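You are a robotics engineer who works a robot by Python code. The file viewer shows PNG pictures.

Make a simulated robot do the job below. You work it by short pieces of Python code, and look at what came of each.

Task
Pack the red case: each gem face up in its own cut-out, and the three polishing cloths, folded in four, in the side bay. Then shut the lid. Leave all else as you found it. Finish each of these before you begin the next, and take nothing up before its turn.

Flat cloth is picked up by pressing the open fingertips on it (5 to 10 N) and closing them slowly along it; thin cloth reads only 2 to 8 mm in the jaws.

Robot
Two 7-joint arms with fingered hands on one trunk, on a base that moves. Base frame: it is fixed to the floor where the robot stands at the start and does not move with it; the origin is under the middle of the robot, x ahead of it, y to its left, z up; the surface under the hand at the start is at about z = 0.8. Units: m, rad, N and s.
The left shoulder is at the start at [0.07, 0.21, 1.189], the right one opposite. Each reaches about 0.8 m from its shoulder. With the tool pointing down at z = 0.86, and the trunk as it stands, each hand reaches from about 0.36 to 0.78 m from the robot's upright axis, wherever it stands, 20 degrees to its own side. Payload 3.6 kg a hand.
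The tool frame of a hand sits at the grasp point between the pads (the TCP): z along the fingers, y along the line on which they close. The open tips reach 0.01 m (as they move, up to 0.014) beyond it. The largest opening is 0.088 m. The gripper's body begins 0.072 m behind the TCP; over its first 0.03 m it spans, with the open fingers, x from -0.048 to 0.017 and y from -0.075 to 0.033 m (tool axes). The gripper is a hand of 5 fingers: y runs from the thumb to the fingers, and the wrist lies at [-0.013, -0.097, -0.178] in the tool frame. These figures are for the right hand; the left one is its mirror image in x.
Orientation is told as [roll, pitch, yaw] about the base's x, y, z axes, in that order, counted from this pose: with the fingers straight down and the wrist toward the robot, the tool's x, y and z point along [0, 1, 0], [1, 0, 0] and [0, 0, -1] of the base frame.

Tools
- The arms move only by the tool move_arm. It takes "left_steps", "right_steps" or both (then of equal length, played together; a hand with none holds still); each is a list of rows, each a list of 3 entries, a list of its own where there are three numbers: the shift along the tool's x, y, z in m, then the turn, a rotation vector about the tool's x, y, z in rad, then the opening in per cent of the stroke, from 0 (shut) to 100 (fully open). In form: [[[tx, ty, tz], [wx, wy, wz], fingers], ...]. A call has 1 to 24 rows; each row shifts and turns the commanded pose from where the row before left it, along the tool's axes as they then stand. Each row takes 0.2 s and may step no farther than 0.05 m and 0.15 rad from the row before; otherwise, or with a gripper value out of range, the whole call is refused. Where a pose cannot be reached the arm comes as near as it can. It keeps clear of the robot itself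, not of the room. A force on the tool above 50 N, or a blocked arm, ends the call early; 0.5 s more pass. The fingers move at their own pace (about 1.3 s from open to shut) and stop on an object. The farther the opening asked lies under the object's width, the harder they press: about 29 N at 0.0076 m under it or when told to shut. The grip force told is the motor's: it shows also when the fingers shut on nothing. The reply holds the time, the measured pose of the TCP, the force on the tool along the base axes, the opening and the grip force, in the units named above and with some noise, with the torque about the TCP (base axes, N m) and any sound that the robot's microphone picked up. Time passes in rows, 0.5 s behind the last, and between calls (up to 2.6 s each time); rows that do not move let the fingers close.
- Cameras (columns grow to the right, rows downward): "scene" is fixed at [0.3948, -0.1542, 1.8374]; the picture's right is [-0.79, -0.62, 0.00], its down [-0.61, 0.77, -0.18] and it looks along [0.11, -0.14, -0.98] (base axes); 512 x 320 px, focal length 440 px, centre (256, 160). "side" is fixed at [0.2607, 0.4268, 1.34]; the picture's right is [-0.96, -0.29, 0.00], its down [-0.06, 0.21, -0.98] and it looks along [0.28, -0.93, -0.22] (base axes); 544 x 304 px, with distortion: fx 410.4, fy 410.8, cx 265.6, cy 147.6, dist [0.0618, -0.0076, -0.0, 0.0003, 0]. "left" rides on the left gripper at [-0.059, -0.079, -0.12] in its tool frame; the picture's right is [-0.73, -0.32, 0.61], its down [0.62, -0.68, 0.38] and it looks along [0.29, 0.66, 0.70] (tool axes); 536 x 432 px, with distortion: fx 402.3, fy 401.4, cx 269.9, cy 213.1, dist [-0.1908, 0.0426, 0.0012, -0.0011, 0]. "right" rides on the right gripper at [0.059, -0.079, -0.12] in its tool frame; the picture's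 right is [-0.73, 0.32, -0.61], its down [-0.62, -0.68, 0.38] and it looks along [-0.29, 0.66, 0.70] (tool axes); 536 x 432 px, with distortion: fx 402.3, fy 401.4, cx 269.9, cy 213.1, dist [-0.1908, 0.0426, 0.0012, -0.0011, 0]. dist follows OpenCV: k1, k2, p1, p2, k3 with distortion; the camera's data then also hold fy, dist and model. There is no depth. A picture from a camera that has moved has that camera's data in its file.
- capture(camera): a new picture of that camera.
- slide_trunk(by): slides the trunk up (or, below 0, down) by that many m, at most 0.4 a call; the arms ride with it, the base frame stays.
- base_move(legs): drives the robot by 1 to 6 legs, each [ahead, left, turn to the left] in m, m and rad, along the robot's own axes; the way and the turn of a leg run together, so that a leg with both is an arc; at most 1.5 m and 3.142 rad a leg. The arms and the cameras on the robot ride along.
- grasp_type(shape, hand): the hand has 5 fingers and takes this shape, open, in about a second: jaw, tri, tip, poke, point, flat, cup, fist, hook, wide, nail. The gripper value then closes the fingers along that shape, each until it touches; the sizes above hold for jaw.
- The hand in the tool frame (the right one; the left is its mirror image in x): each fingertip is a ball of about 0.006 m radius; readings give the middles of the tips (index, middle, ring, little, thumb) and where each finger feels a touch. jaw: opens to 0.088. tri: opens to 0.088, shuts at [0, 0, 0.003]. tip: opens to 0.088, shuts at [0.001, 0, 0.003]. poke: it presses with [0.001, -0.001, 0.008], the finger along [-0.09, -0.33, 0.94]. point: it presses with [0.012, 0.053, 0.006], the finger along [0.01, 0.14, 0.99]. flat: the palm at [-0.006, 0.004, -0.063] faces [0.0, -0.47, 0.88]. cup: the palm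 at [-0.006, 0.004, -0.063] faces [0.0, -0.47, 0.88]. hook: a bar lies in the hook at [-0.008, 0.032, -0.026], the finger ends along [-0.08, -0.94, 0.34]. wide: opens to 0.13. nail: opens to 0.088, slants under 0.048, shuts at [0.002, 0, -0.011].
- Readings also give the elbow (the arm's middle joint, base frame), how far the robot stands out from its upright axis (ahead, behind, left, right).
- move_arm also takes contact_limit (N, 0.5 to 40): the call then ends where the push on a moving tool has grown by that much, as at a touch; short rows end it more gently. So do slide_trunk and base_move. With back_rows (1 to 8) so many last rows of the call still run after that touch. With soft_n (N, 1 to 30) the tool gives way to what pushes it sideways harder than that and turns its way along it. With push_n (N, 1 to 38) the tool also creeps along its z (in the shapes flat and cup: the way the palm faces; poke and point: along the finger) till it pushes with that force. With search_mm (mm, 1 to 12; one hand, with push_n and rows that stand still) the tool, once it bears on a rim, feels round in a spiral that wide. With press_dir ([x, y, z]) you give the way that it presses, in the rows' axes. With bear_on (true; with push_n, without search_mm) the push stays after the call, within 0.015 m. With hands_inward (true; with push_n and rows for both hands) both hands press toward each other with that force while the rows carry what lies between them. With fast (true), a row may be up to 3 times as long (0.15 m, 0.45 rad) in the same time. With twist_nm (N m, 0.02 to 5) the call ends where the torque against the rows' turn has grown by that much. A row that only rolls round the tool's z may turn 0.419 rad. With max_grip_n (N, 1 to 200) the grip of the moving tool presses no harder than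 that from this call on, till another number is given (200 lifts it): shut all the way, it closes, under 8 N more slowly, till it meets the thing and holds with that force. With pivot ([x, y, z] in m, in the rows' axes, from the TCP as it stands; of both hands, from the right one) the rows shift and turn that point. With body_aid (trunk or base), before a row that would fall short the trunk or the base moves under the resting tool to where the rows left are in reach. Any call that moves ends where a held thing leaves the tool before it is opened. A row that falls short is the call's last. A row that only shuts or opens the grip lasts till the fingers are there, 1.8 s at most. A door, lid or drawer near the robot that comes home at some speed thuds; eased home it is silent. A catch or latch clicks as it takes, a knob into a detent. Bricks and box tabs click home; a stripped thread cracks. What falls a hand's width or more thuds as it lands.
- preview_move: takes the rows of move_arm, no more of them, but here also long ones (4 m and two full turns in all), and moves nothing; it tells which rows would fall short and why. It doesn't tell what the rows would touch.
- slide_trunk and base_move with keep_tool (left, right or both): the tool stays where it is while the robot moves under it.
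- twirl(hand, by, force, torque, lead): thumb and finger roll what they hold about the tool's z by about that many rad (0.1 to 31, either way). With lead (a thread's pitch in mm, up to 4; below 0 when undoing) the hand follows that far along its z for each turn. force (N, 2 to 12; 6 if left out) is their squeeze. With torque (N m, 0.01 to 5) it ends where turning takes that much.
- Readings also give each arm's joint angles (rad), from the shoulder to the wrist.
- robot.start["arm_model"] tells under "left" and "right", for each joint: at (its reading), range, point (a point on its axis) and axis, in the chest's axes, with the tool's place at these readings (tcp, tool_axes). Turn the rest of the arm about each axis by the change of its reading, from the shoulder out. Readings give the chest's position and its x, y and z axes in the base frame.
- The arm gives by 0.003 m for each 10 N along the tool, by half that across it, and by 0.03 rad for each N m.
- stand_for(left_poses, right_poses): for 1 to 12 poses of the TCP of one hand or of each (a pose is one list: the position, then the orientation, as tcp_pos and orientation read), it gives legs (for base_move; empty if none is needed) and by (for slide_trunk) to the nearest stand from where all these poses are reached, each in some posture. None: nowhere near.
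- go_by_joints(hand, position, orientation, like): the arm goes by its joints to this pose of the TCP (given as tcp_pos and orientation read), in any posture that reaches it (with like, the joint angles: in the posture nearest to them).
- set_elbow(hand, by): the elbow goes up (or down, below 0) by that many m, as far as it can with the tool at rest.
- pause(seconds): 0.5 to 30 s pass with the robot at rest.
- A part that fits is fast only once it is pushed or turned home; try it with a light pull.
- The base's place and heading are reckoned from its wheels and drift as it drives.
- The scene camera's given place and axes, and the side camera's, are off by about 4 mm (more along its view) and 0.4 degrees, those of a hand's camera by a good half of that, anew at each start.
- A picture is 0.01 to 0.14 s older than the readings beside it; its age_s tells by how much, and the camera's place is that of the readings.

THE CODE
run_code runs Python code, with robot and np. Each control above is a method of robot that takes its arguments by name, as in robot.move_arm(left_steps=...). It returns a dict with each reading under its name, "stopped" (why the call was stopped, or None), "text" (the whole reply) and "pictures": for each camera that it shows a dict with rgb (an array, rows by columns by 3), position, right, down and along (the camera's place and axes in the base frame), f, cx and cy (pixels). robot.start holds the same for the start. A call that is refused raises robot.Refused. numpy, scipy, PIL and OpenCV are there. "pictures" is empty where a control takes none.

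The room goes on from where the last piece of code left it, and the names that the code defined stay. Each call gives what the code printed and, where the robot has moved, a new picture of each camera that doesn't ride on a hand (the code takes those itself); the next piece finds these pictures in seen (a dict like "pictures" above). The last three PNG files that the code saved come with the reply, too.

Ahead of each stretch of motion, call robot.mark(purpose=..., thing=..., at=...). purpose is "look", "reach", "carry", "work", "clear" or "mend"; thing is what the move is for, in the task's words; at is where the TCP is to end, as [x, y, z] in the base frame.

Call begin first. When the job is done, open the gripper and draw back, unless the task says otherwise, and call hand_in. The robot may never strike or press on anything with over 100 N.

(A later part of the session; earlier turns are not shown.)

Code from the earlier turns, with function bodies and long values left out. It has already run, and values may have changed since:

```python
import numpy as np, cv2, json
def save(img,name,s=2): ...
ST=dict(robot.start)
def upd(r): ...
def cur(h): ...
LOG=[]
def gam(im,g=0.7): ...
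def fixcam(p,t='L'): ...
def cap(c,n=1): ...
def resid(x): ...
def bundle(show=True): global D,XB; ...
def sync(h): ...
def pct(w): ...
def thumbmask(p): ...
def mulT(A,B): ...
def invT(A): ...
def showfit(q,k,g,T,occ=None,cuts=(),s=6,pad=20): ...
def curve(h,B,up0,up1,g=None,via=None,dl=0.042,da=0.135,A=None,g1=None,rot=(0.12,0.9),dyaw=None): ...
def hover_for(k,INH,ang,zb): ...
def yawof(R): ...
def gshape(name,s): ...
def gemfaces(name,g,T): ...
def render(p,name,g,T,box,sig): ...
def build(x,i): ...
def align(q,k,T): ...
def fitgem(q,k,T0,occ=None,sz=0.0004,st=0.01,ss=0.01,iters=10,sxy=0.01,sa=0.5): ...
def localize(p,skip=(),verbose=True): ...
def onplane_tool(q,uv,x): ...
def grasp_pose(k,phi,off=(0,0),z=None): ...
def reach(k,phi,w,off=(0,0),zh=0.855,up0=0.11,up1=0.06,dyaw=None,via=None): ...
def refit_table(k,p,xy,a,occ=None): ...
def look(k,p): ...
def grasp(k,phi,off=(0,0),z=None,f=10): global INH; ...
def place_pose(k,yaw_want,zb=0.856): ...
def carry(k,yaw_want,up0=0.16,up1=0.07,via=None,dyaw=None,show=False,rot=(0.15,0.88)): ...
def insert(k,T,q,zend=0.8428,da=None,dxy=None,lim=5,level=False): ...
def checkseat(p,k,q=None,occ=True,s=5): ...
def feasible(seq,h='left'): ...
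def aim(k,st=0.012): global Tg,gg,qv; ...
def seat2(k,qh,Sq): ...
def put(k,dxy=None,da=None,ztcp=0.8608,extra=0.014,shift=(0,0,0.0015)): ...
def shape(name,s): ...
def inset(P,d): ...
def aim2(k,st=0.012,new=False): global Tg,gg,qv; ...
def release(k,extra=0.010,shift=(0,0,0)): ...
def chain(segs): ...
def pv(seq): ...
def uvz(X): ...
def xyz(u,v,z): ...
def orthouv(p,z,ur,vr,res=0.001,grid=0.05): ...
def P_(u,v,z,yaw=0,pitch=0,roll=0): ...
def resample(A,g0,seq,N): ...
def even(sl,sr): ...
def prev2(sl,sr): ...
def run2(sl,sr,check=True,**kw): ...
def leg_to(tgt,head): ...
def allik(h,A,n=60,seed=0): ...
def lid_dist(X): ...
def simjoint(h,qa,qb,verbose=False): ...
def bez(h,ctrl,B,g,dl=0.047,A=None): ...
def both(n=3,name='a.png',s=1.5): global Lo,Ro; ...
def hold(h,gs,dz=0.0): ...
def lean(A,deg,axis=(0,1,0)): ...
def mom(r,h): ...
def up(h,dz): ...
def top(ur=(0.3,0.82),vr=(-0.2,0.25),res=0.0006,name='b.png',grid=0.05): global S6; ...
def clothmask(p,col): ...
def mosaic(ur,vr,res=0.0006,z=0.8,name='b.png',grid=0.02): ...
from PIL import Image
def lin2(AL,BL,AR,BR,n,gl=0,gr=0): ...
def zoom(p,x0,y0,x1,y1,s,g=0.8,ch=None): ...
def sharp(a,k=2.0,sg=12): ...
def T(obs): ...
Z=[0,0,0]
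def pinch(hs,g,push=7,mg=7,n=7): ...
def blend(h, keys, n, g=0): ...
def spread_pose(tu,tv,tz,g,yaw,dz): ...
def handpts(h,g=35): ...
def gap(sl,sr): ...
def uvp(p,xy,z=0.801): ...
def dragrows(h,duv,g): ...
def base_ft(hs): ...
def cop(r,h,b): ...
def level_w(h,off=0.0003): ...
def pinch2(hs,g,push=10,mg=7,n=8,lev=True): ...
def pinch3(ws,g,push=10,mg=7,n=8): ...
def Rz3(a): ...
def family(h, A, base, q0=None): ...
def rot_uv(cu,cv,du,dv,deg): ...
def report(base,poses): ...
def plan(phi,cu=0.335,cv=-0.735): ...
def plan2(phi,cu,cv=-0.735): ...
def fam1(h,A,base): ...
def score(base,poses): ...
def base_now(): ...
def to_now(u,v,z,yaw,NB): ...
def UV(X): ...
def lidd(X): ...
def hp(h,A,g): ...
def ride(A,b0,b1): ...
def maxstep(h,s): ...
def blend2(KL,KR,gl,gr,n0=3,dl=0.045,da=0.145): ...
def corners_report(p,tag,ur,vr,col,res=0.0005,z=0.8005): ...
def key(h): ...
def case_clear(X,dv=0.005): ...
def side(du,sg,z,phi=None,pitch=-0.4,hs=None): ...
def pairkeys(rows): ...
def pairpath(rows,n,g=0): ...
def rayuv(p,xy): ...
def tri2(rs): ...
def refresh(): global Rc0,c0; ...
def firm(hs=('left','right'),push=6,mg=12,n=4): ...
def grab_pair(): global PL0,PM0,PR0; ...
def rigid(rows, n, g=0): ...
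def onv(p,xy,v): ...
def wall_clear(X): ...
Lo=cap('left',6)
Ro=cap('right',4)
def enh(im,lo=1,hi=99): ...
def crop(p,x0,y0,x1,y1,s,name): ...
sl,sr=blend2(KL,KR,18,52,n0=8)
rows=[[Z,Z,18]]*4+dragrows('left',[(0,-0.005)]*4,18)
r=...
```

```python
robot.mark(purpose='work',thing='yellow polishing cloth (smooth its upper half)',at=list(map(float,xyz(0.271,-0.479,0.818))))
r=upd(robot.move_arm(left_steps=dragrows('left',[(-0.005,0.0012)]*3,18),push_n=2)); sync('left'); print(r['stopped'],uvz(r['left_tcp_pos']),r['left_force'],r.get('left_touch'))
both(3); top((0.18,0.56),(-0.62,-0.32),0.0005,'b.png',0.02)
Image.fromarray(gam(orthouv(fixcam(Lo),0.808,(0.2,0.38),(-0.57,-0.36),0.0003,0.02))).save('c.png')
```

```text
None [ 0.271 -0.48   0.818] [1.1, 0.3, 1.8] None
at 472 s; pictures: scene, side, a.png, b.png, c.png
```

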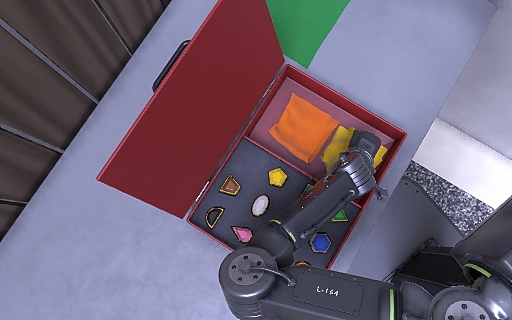

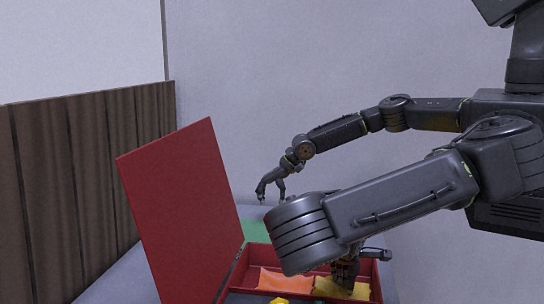

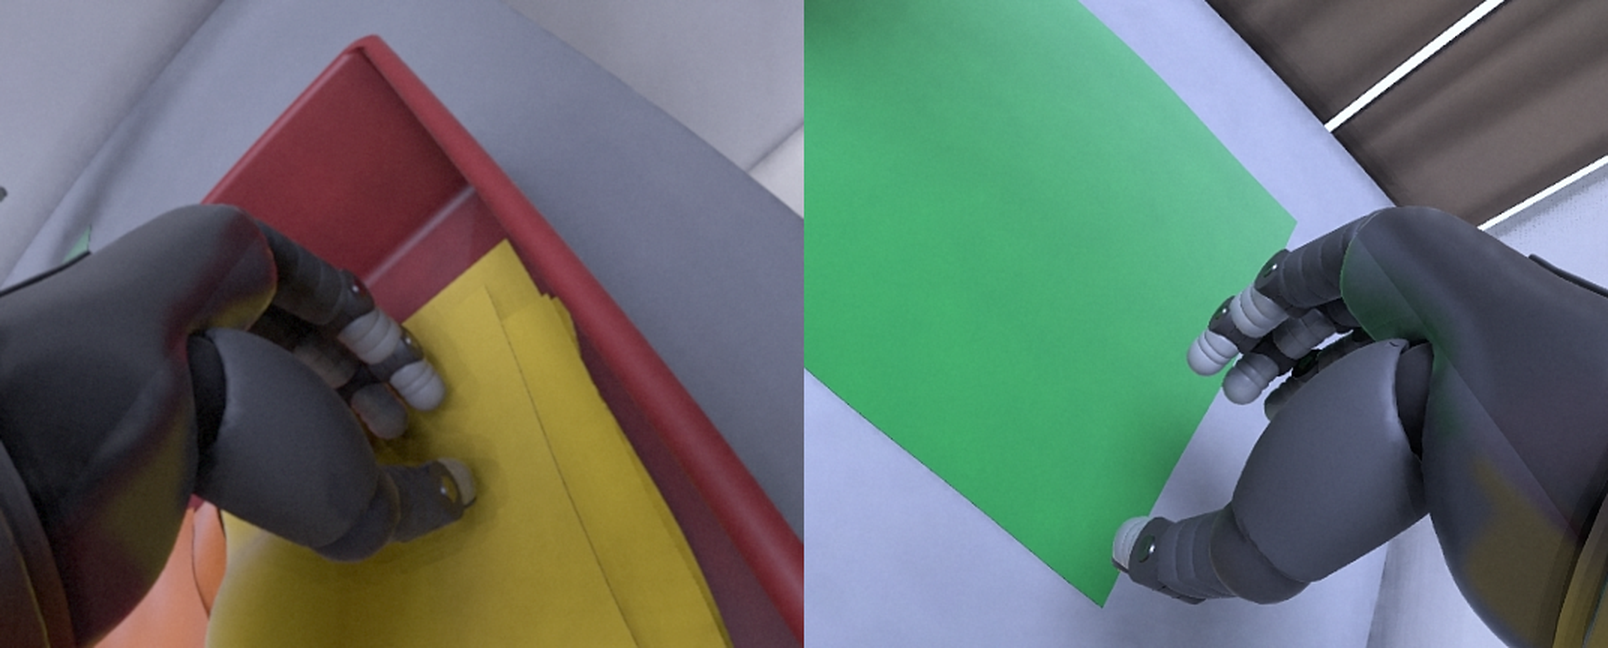

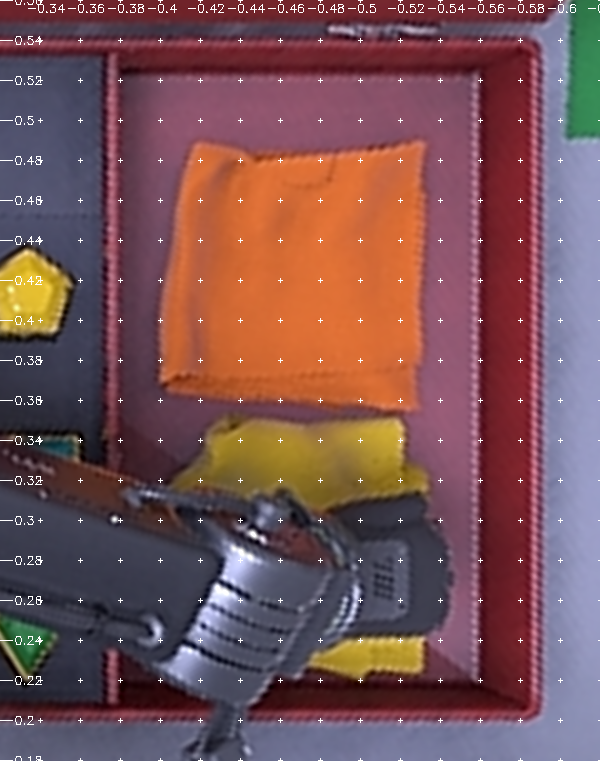

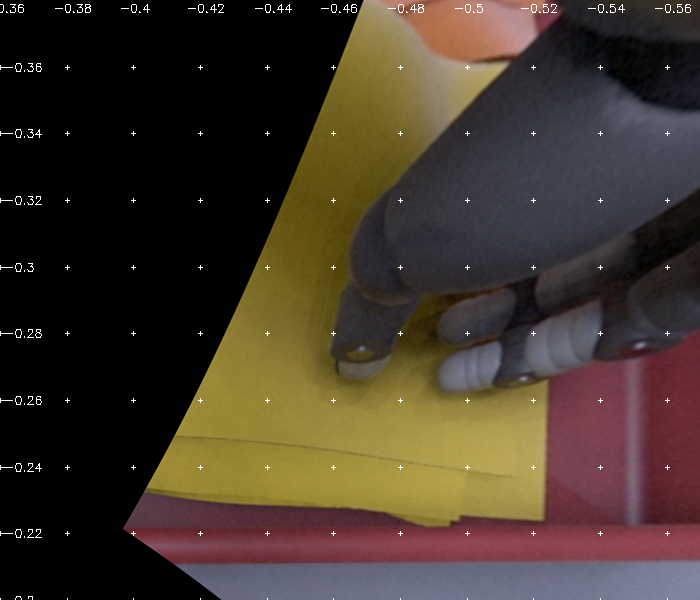

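```python
pR=fixcam(Ro,'R')
print('green near right',uvp(pR,((1102-804)/1.5,606/1.5),0.8005),'far right',uvp(pR,((1296-804)/1.5,221/1.5),0.8005))
kl=key('left'); kr=key('right'); print(np.round(kl,3),np.round(kr,3))
GL=(0.531,-0.634); GR=(0.53,-0.828)
KL=[(0,*kl),(0.2,0.275,-0.48,0.885,-87,-0.4),(0.42,0.33,-0.555,0.92,-65,-0.4),(0.66,0.445,-0.642,0.895,-33,-0.4),(0.86,0.522,-0.637,0.842,-16,-0.4),(1,*GL,0.8135,-15,-0.4)]
KR=[(0,*kr),(0.5,0.519,-0.826,0.872,2,-0.4),(1,*GR,0.8135,0,-0.4)]
sl,sr=blend2(KL,KR,52,52,n0=8)
sl=[(A,18 if i<2 else 52) for i,(A,g) in enumerate(sl)]
print(len(sl),gap(sl,sr)); print([round(float(wall_clear(hp('left',A,g))),3) for A,g in sl]); print([round(float(lidd(hp('left',A,g)).min()),3) for A,g in sl])
print(prev2(sl,sr))
```

```text
green near right [ 0.489 -0.857  0.8  ] far right [ 0.749 -0.86   0.8  ]
[  0.271  -0.48    0.818 -89.991  -0.401] [ 0.515 -0.82   0.885  3.    -0.4  ]
18 [0.259 0.256 0.246 0.242 0.227 0.204 0.179 0.153 0.118 0.085 0.069 0.074 0.085 0.066 0.054 0.052 0.052 0.052]
[0.03, 0.03, 0.026, 0.033, 0.031, 0.035, 0.041, 0.041, 0.038, 0.033, 0.041, 0.046, 0.047, 0.043, 0.044, 0.039, 0.028, 0.017]
[0.199, 0.203, 0.205, 0.205, 0.197, 0.181, 0.162, 0.142, 0.12, 0.1, 0.084, 0.069, 0.05, 0.039, 0.031, 0.026, 0.023, 0.021]
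['every row is in reach']
at 472 s; pictures: scene, side
```

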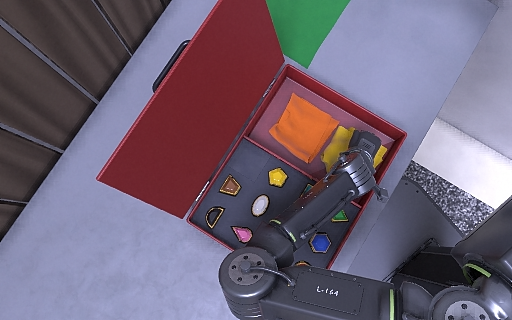

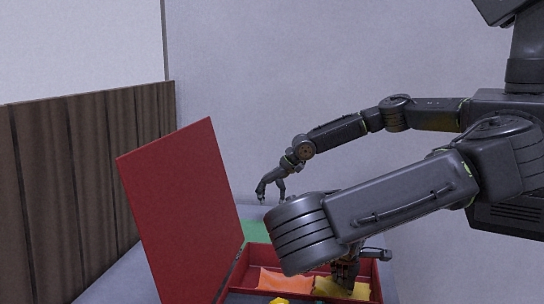

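```python
robot.mark(purpose='reach',thing='green polishing cloth',at=list(map(float,xyz(0.53,-0.73,0.8135))))
r=run2(sl,sr)
for h in ('left','right'):
    t=np.array(ST[h+'_fingertips']); A=cur(h); print(h,np.round(UV(t@A[1].T+A[0]),4).tolist())
both(3); top((0.18,0.56),(-0.62,-0.32),0.0005,'b.png',0.02)
Sd=cap('side',3); save(Sd['rgb'][200:304,230:400],'c.png',6)
```

```text
left uvz [ 0.532 -0.633  0.813] err [ 0.5  0.9 -0.2] rpy [ 0.2 -0.6 -8.7] F [-0.4, -1.1, -0.1] w 0.0448 gf 0.0 elbow [ 0.34  -0.333  1.075] touch None
right uvz [ 0.529 -0.829  0.815] err [-1.1 -0.7  1.5] rpy [ 0.1 -0.6  6.3] F [-1.4, 0.9, -0.7] w 0.0446 gf 0.0 elbow [ 0.164 -0.827  1.117] touch None
t 476.6 stop None ['stands out: [0.75, 0.27, 0.27, 0.4]']
left [[0.5586, -0.6459, 0.8107], [0.5616, -0.6314, 0.8102], [0.5657, -0.6192, 0.8139], [0.5709, -0.6068, 0.8241], [0.5033, -0.6259, 0.8114]]
right [[0.5567, -0.8233, 0.8113], [0.5576, -0.8373, 0.8132], [0.5576, -0.851, 0.8154], [0.5599, -0.8651, 0.8248], [0.5, -0.8293, 0.8122]]
at 477 s; pictures: scene, side, a.png, b.png, c.png
```

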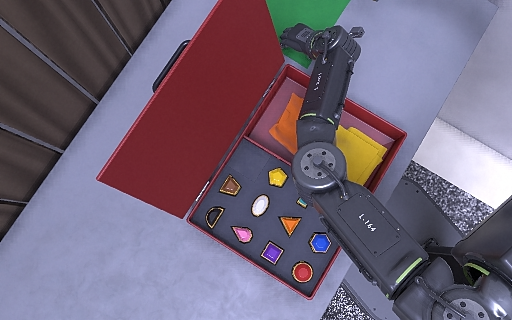

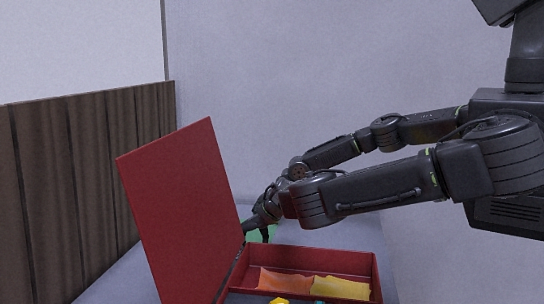

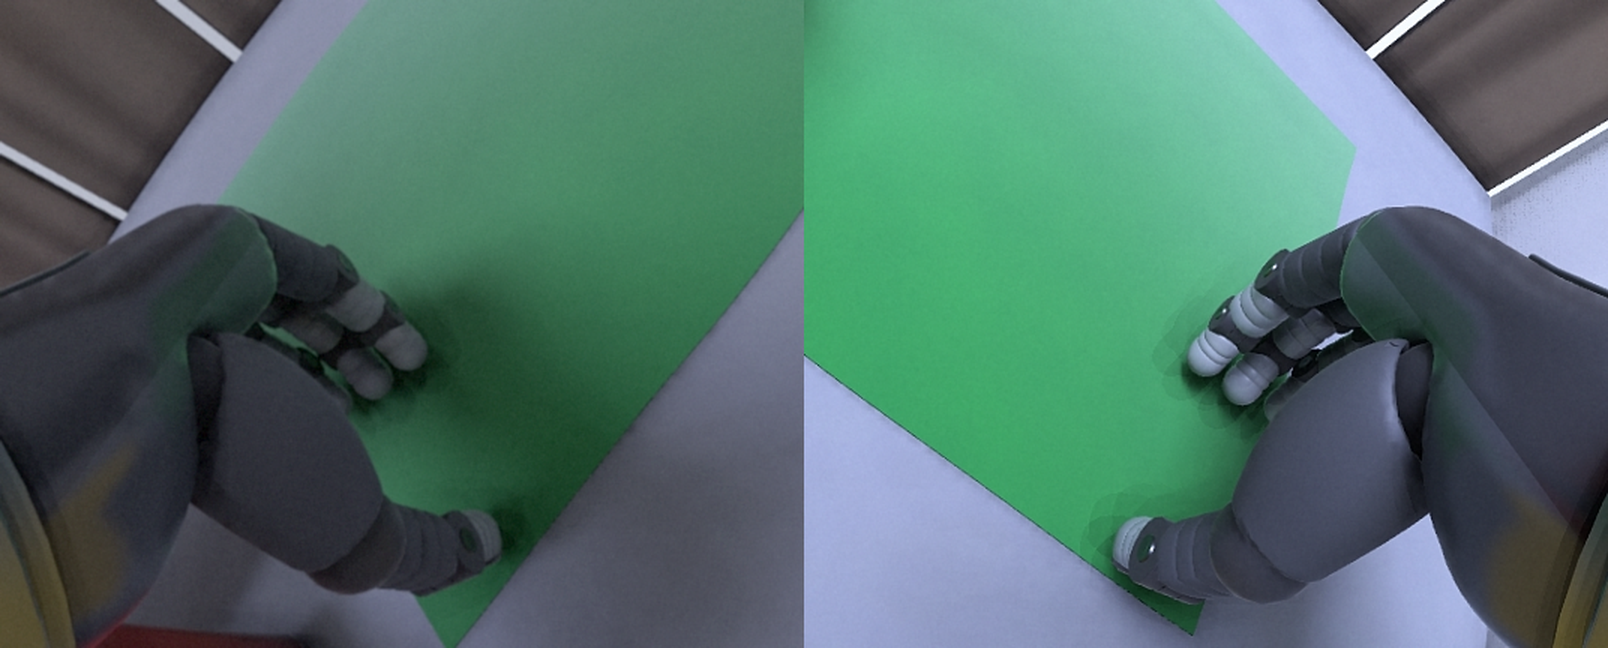

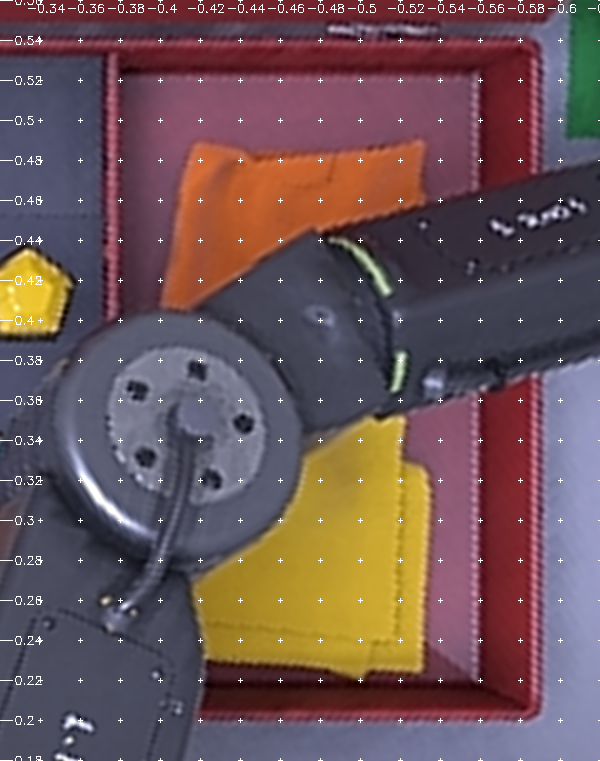

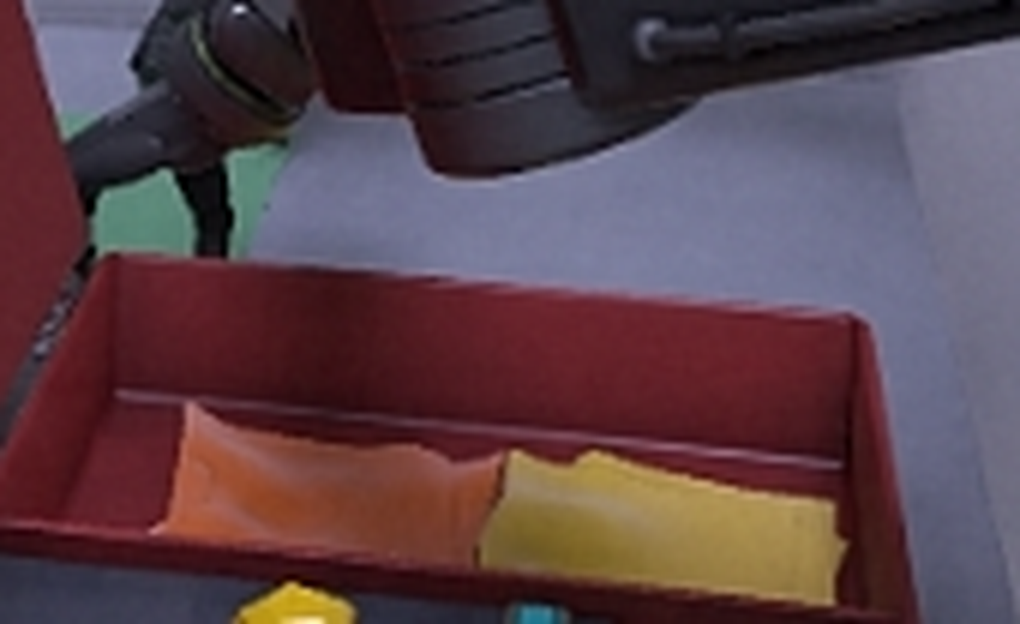

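```python
robot.mark(purpose='work',thing='green polishing cloth (draw it nearer)',at=list(map(float,xyz(0.305,-0.733,0.812))))
sync('left'); sync('right')
d=[(-0.005,-0.0005),(-0.010,-0.001)]+[(-0.015,-0.0002)]*13+[(-0.010,0),(-0.005,0)]
pre=lambda dz:[[[0,0,dz],Z,52],[Z,Z,52],[Z,Z,52]]
kw=dict(left_steps=pre(0.0015)+dragrows('left',d,52),right_steps=pre(0.003)+dragrows('right',d,52))
pr=robot.preview_move(**kw); print(pr['text'][:200])
if 'fall short' not in pr['text']:
    r=upd(robot.move_arm(push_n=4,**kw)); LOG.append(r['text']); sync('left'); sync('right')
    print(r['stopped'],[(uvz(r[h+'_tcp_pos']),r[h+'_force'],uvz(r[h+'_elbow'])) for h in ('left','right')])
    both(3); mosaic((0.24,0.58),(-0.90,-0.56),0.0005,0.8,'b.png',0.02); top((0.24,0.58),(-0.90,-0.56),0.0005,'c.png',0.02)
```

```text
every row is in reach
left fingertips at the last pose, as now bent (base frame): [[0.403, -0.609, 0.81], [0.406, -0.595, 0.81], [0.408, -0.581, 0.813], [0.411, -0.568, 0.823], [0.346, -0.595, 0.811]]
None [(array([ 0.307, -0.637,  0.811]), [0.5, -0.8, 4.4], array([ 0.339, -0.366,  1.113])), (array([ 0.304, -0.832,  0.81 ]), [0.6, 0.4, 6.3], array([-0.026, -0.933,  1.14 ]))]
at 481 s; pictures: scene, side, a.png, b.png, c.png
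```

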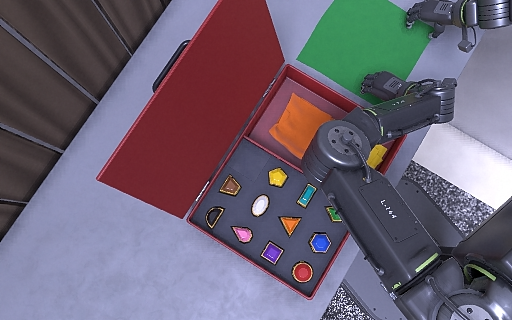

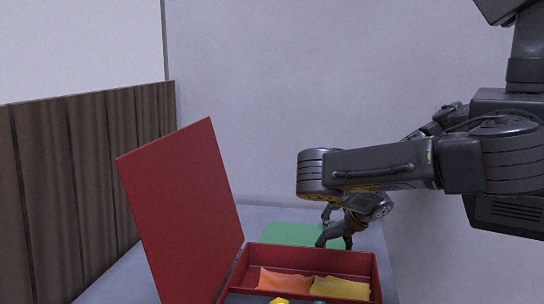

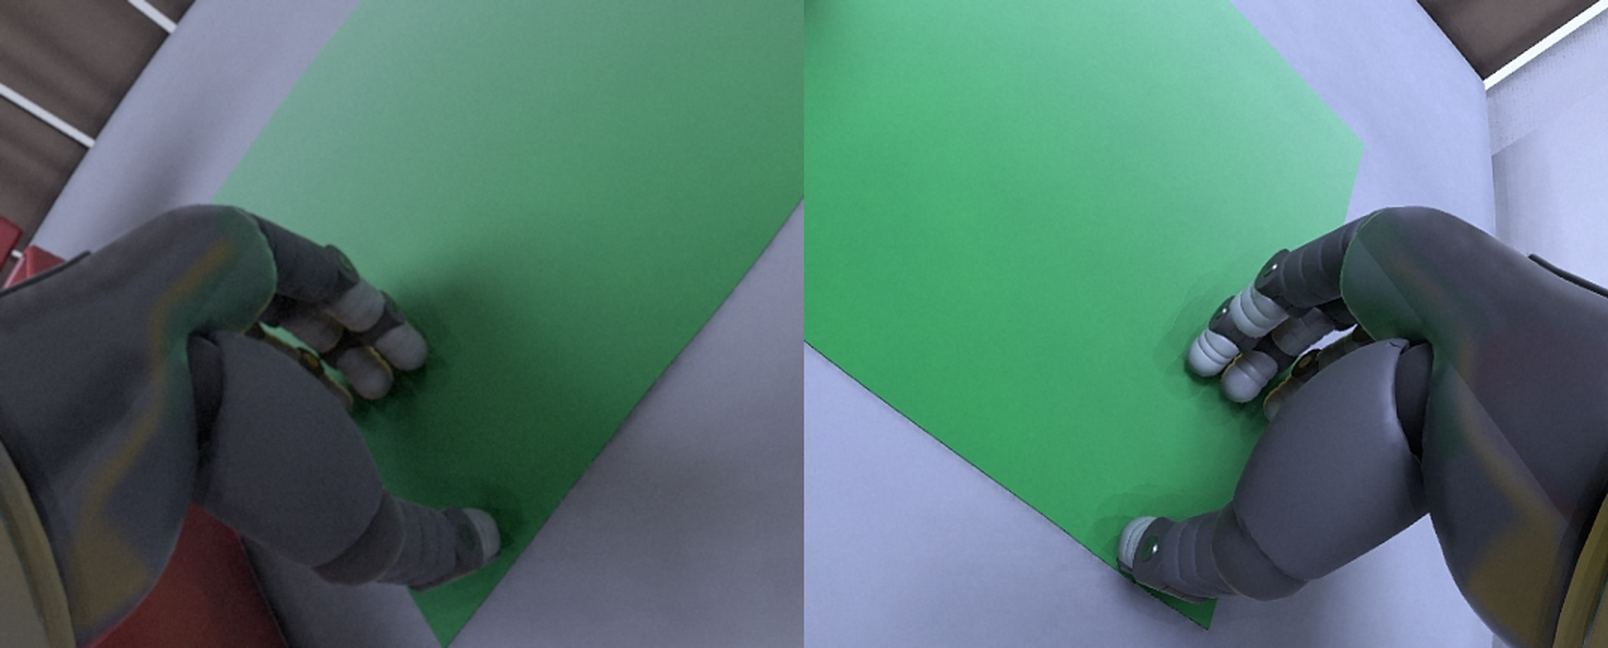

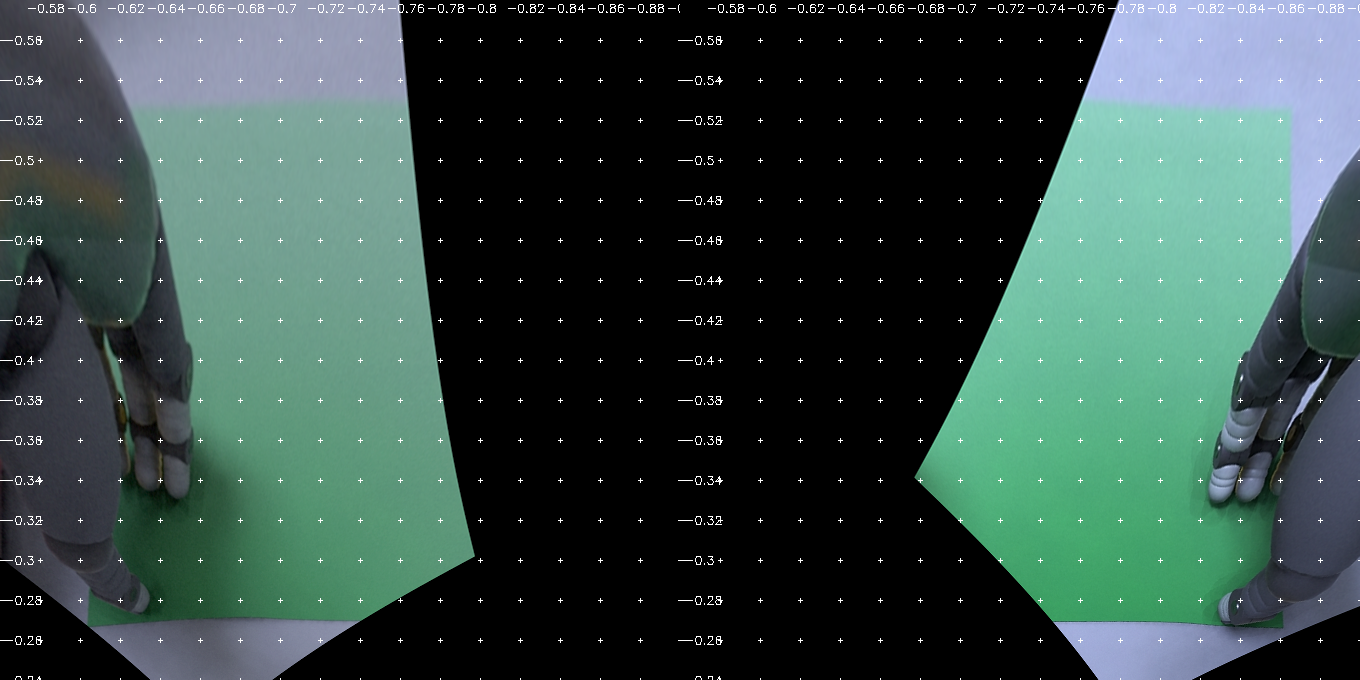

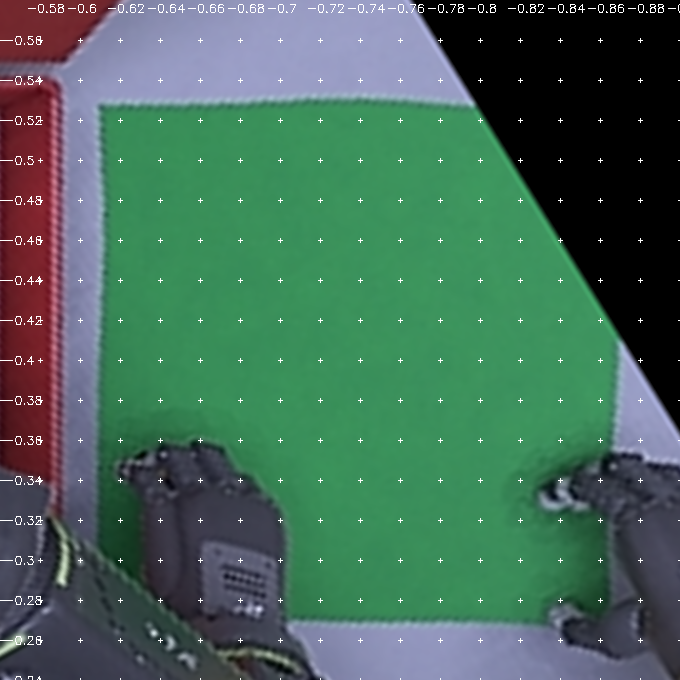

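```python
robot.mark(purpose='reach',thing='green polishing cloth',at=list(map(float,xyz(0.403,-0.735,0.8135))))
kl=key('left'); kr=key('right')
KL=[(0,*kl),(0.25,0.312,-0.636,0.83,-14,-0.4),(0.7,0.39,-0.626,0.835,-2,-0.4),(1,0.404,-0.6245,0.8165,0,-0.4)]
KR=[(0,*kr),(0.25,0.309,-0.833,0.83,0,-0.4),(0.7,0.389,-0.844,0.835,0,-0.4),(1,0.403,-0.8455,0.8165,0,-0.4)]
sl,sr=blend2(KL,KR,52,52,n0=7)
wc=[round(float(wall_clear(hp('left',A,g))),3) for A,g in sl]; print(len(sl),gap(sl,sr),wc)
if min(wc)>0.01:
    r=run2(sl,sr)
    print({h:np.degrees(level_w(h)) for h in ('left','right')}, ST['left_joint angles'],ST['right_joint angles'])
    for h in ('left','right'):
        t=np.array(ST[h+'_fingertips']); A=cur(h); print(h,np.round(UV(t@A[1].T+A[0]),4).tolist())
    both(3); mosaic((0.24,0.58),(-0.90,-0.56),0.0005,0.8,'b.png',0.02)
```

```text
7 [0.053 0.054 0.055 0.056 0.056 0.056 0.056] [0.029, 0.035, 0.029, 0.023, 0.02, 0.018, 0.017]
left uvz [ 0.404 -0.625  0.815] err [-0.3 -0.1 -1.8] rpy [-0.4 -0.4  6.5] F [-0.6, -1.2, -0.3] w 0.0461 gf 0.0 elbow [ 0.348 -0.359  1.136] touch None
right uvz [ 0.402 -0.847  0.814] err [-0.8 -1.2 -2.2] rpy [ 0.1 -0.5  6.4] F [-1.1, 0.6, -0.1] w 0.0459 gf 0.0 elbow [ 0.056 -0.912  1.138] touch None
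t 483.3 stop None ['stands out: [0.64, 0.27, 0.27, 0.51]']
{'left': np.float64(0.8243409453715059), 'right': np.float64(-0.17245122362782278)} [1.426, -0.021, -2.075, 1.45, 0.826, -1.326, 2.112] [1.346, 0.923, -1.908, 1.518, 0.988, -0.464, 0.679]
left [[0.4332, -0.6298, 0.812], [0.4322, -0.6151, 0.8114], [0.433, -0.6021, 0.8149], [0.4348, -0.5888, 0.825], [0.374, -0.625, 0.8109]]
right [[0.43, -0.8412, 0.8106], [0.4311, -0.8561, 0.811], [0.431, -0.869, 0.8147], [0.4333, -0.8831, 0.8241], [0.3726, -0.8466, 0.811]]
at 483 s; pictures: scene, side, a.png, b.png
```

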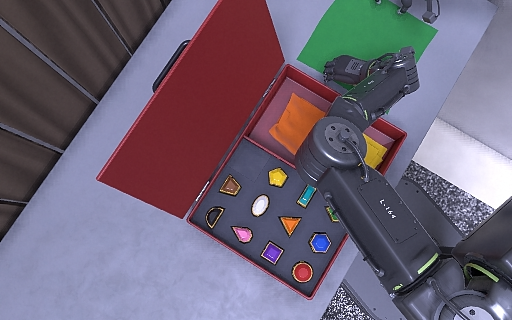

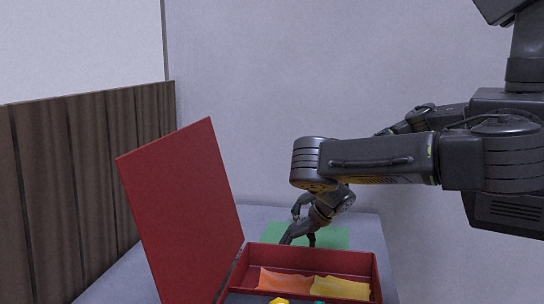

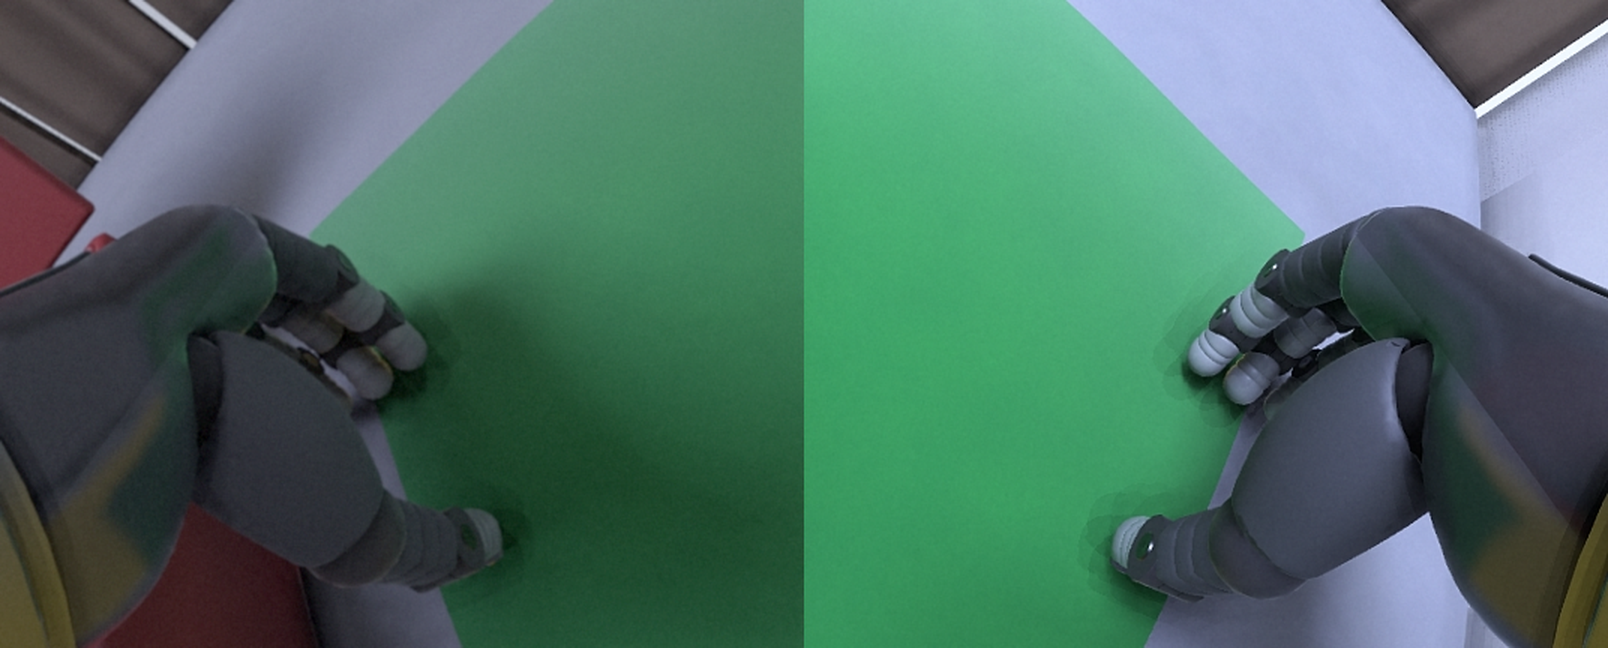

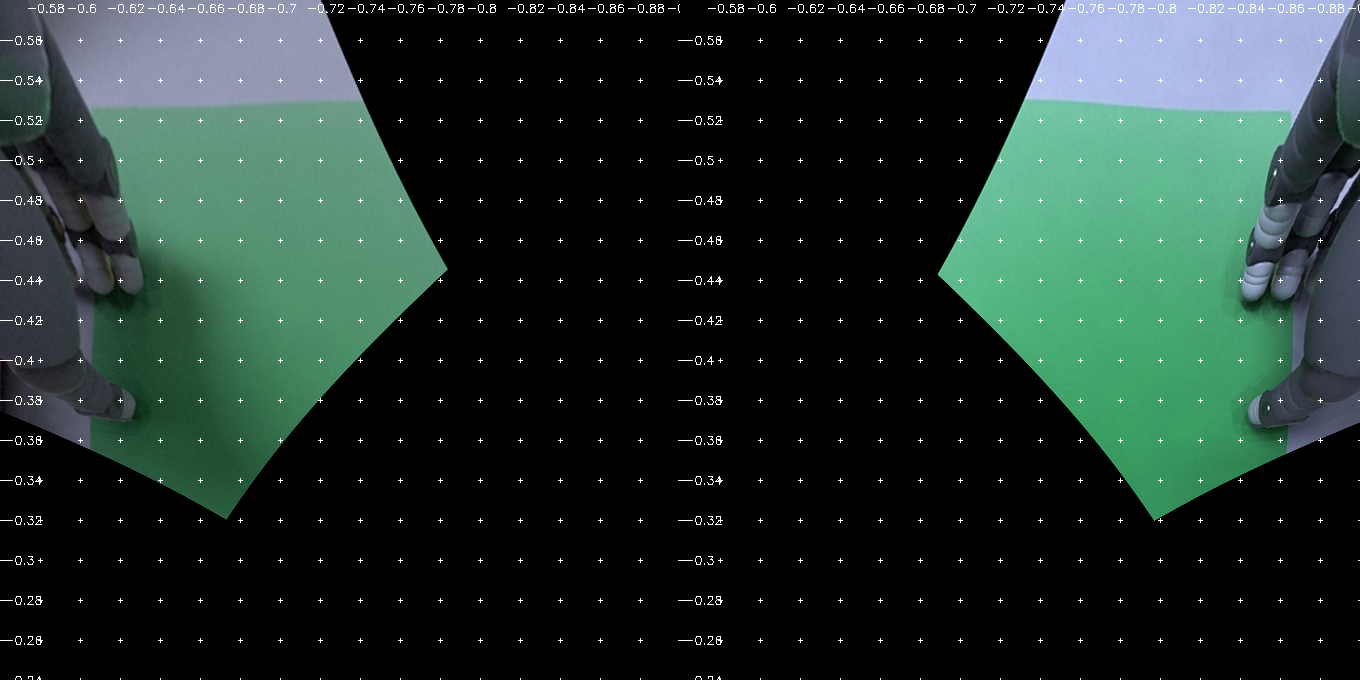

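```python
robot.mark(purpose='work',thing='green polishing cloth (pinch its middle line)',at=list(map(float,xyz(0.403,-0.735,0.81))))
r=pinch3({'left':0.3,'right':-0.15},52,push=10,mg=7)
both(3)
```

```text
left pressed None [ 0.404 -0.624  0.81 ] [-0.2, -1.4, 9.2] tips z [0.8074, 0.8069, 0.8105, 0.8206, 0.8064] y [0.0294, 0.0285, 0.0293, 0.0312, -0.0285]
right pressed None [ 0.402 -0.846  0.81 ] [-1.9, 0.4, 10.5] tips z [0.8066, 0.8085, 0.8108, 0.8202, 0.8084] y [0.0279, 0.029, 0.0289, 0.0313, -0.0299]
left shut None [ 0.404 -0.624  0.811] [1.5, -2.1, 9.3] 0.0 5.6 gaps [0.018 0.019] [[-0.0062, 0.0021, 0.0038], [0.009, 0.0011, 0.0044], [0.0243, -0.002, 0.0012], [0.0365, 0.0002, -0.0107], [-0.0012, -0.0149, 0.0027]]
right shut None [ 0.403 -0.845  0.811] [-1.8, 0.7, 10.6] 0.0005 7.0 gaps [0.017 0.021] [[0.0057, -0.0002, 0.0028], [-0.0107, 0.0011, 0.0034], [-0.0234, -0.0009, 0.0014], [-0.0346, 0.0006, -0.0103], [0.0004, -0.0161, 0.0027]]
at 488 s; pictures: scene, side, a.png
```

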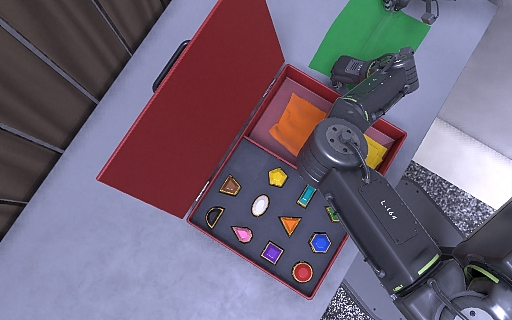

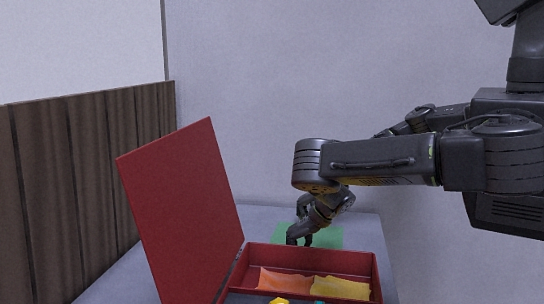

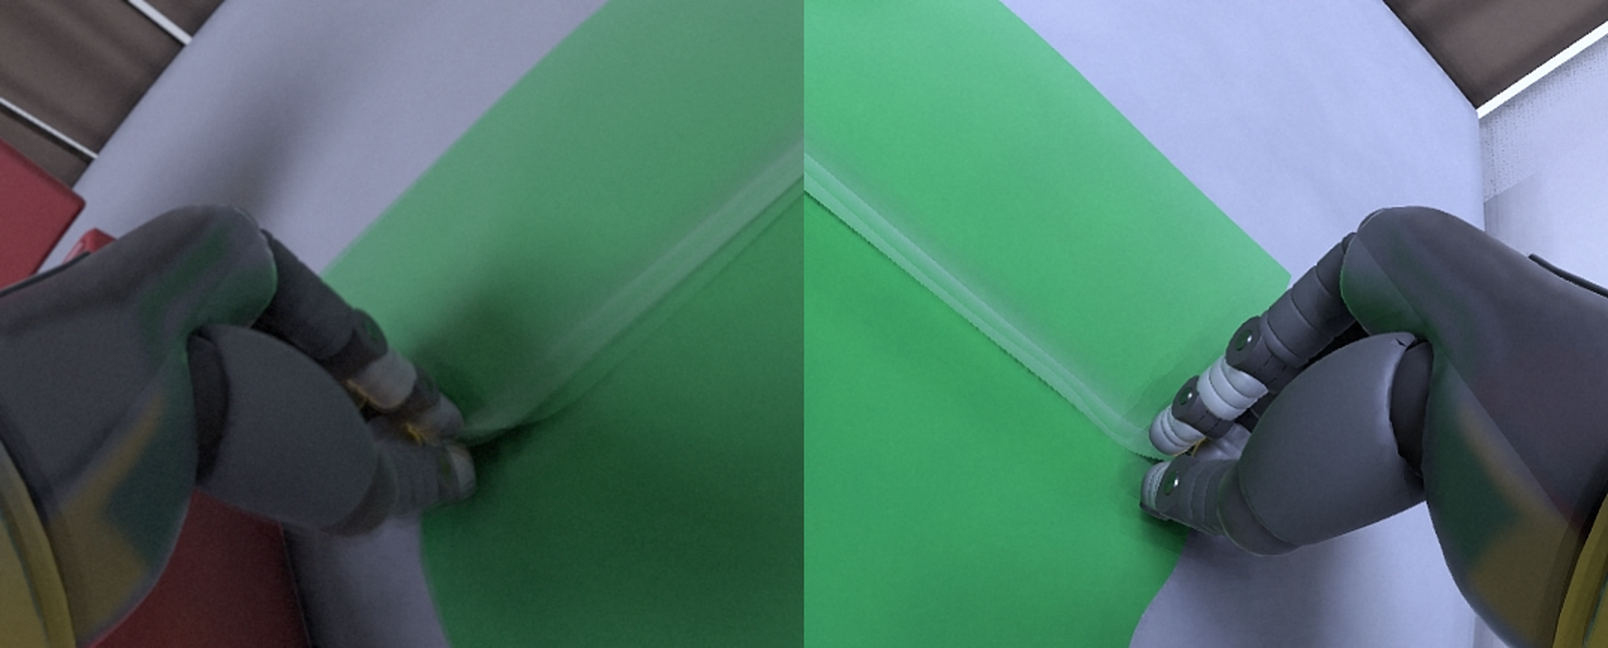

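```python
r=firm(); both(3); top((0.24,0.58),(-0.90,-0.56),0.0005,'c.png',0.02)
```

```text
left None [ 0.404 -0.625  0.811] [0.4, -2.1, 6.8] 0.0 11.6 gaps [0.011 0.013] [[-0.0039, 0.0036, 0.004], [0.0086, 0.0017, 0.0034], [0.0243, -0.002, 0.0012], [0.0365, 0.0002, -0.0107], [-0.0013, -0.0073, 0.002]]
right None [ 0.403 -0.845  0.812] [-0.4, 1.6, 5.6] 0.0 11.9 gaps [0.012 0.012] [[0.0086, -0.0004, 0.0031], [-0.008, 0.0017, 0.0032], [-0.0234, -0.0009, 0.0014], [-0.0346, 0.0006, -0.0103], [-0.0011, -0.0078, 0.0025]]
at 489 s; pictures: scene, side, a.png, c.png
```

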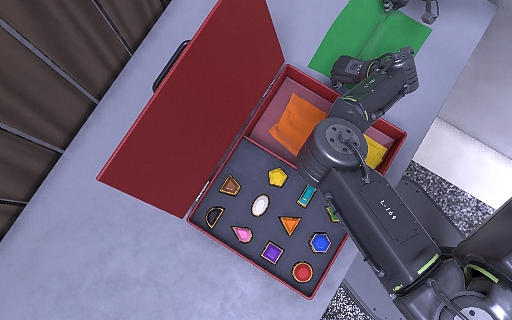

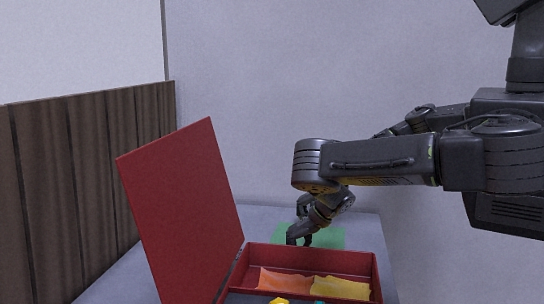

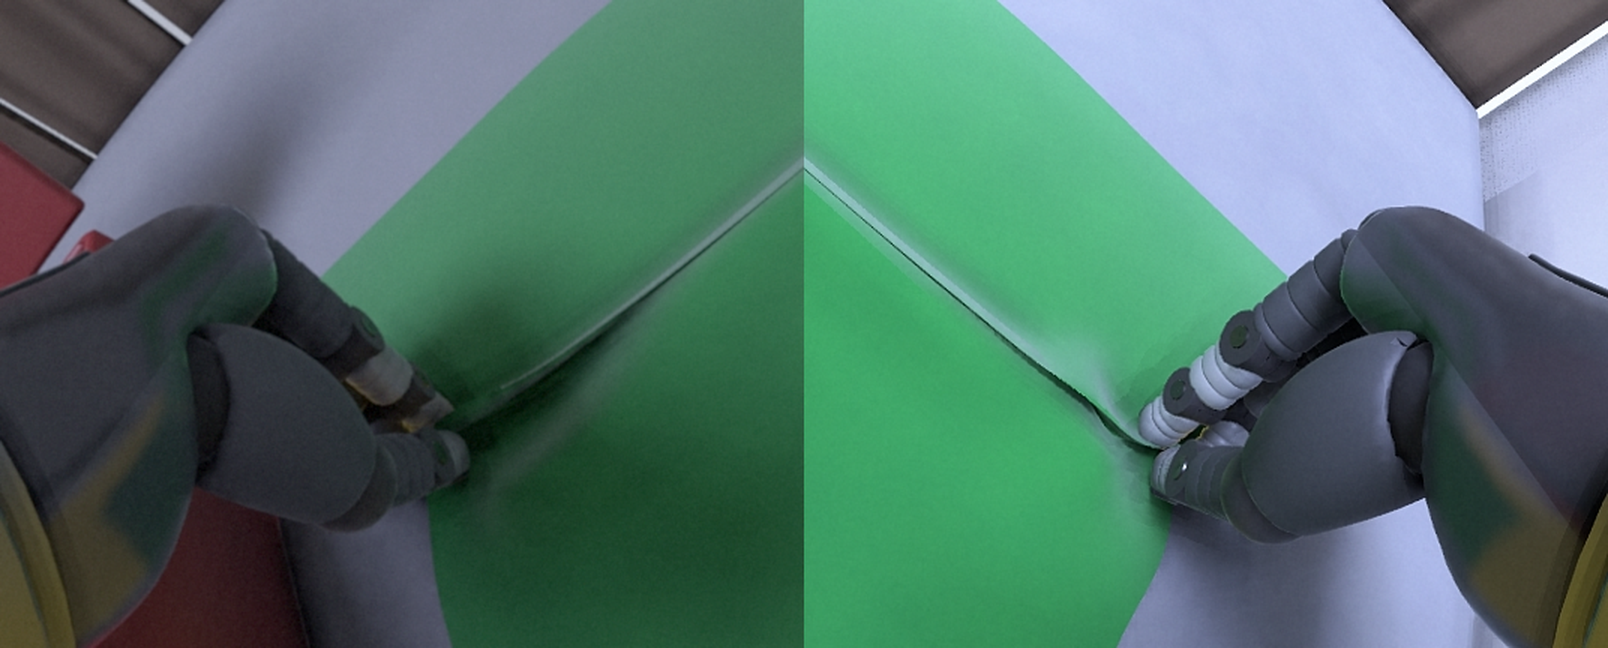

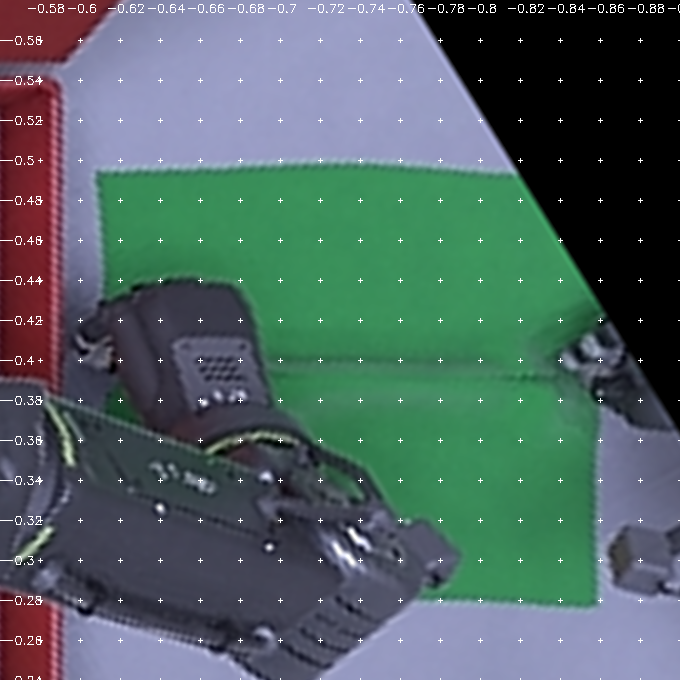

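```python
robot.mark(purpose='work',thing='green polishing cloth (first fold)',at=list(map(float,xyz(0.43,-0.765,0.822))))
kl=key('left'); kr=key('right')
KL=[(0,*kl),(0.3,kl[0],kl[1],0.819,kl[3],kl[4]),(1,0.402,-0.6248,0.855,0,-0.4)]
KR=[(0,*kr),(0.3,kr[0],kr[1],0.819,kr[3],kr[4]),(1,0.401,-0.8448,0.855,0,-0.4)]
sl,sr=blend2(KL,KR,0,0,n0=4)
r=run2(sl,sr,max_grip_n=12)
both(3)
for h in ('left','right'):
    t=np.array(ST[h+'_fingertips']); print(h,np.round(np.linalg.norm(t[:2]-t[4],axis=1),4))
top((0.24,0.58),(-0.90,-0.56),0.0005,'c.png',0.02)
```

```text
left uvz [ 0.401 -0.625  0.852] err [-0.7  0.  -3. ] rpy [ 0.1 -0.2  6.5] F [-0.8, -1.6, -1.2] w 0.0 gf 12.3 elbow [ 0.352 -0.363  1.176] touch None
right uvz [ 0.401 -0.846  0.852] err [-0.2 -1.1 -3.1] rpy [ 0.  -0.5  6.3] F [-0.9, 0.1, 0.2] w 0.0 gf 12.0 elbow [ 0.045 -0.919  1.156] touch None
t 490.3 stop None ['stands out: [0.62, 0.27, 0.27, 0.52]']
left [0.011 0.013]
right [0.011 0.012]
at 490 s; pictures: scene, side, a.png, c.png
```

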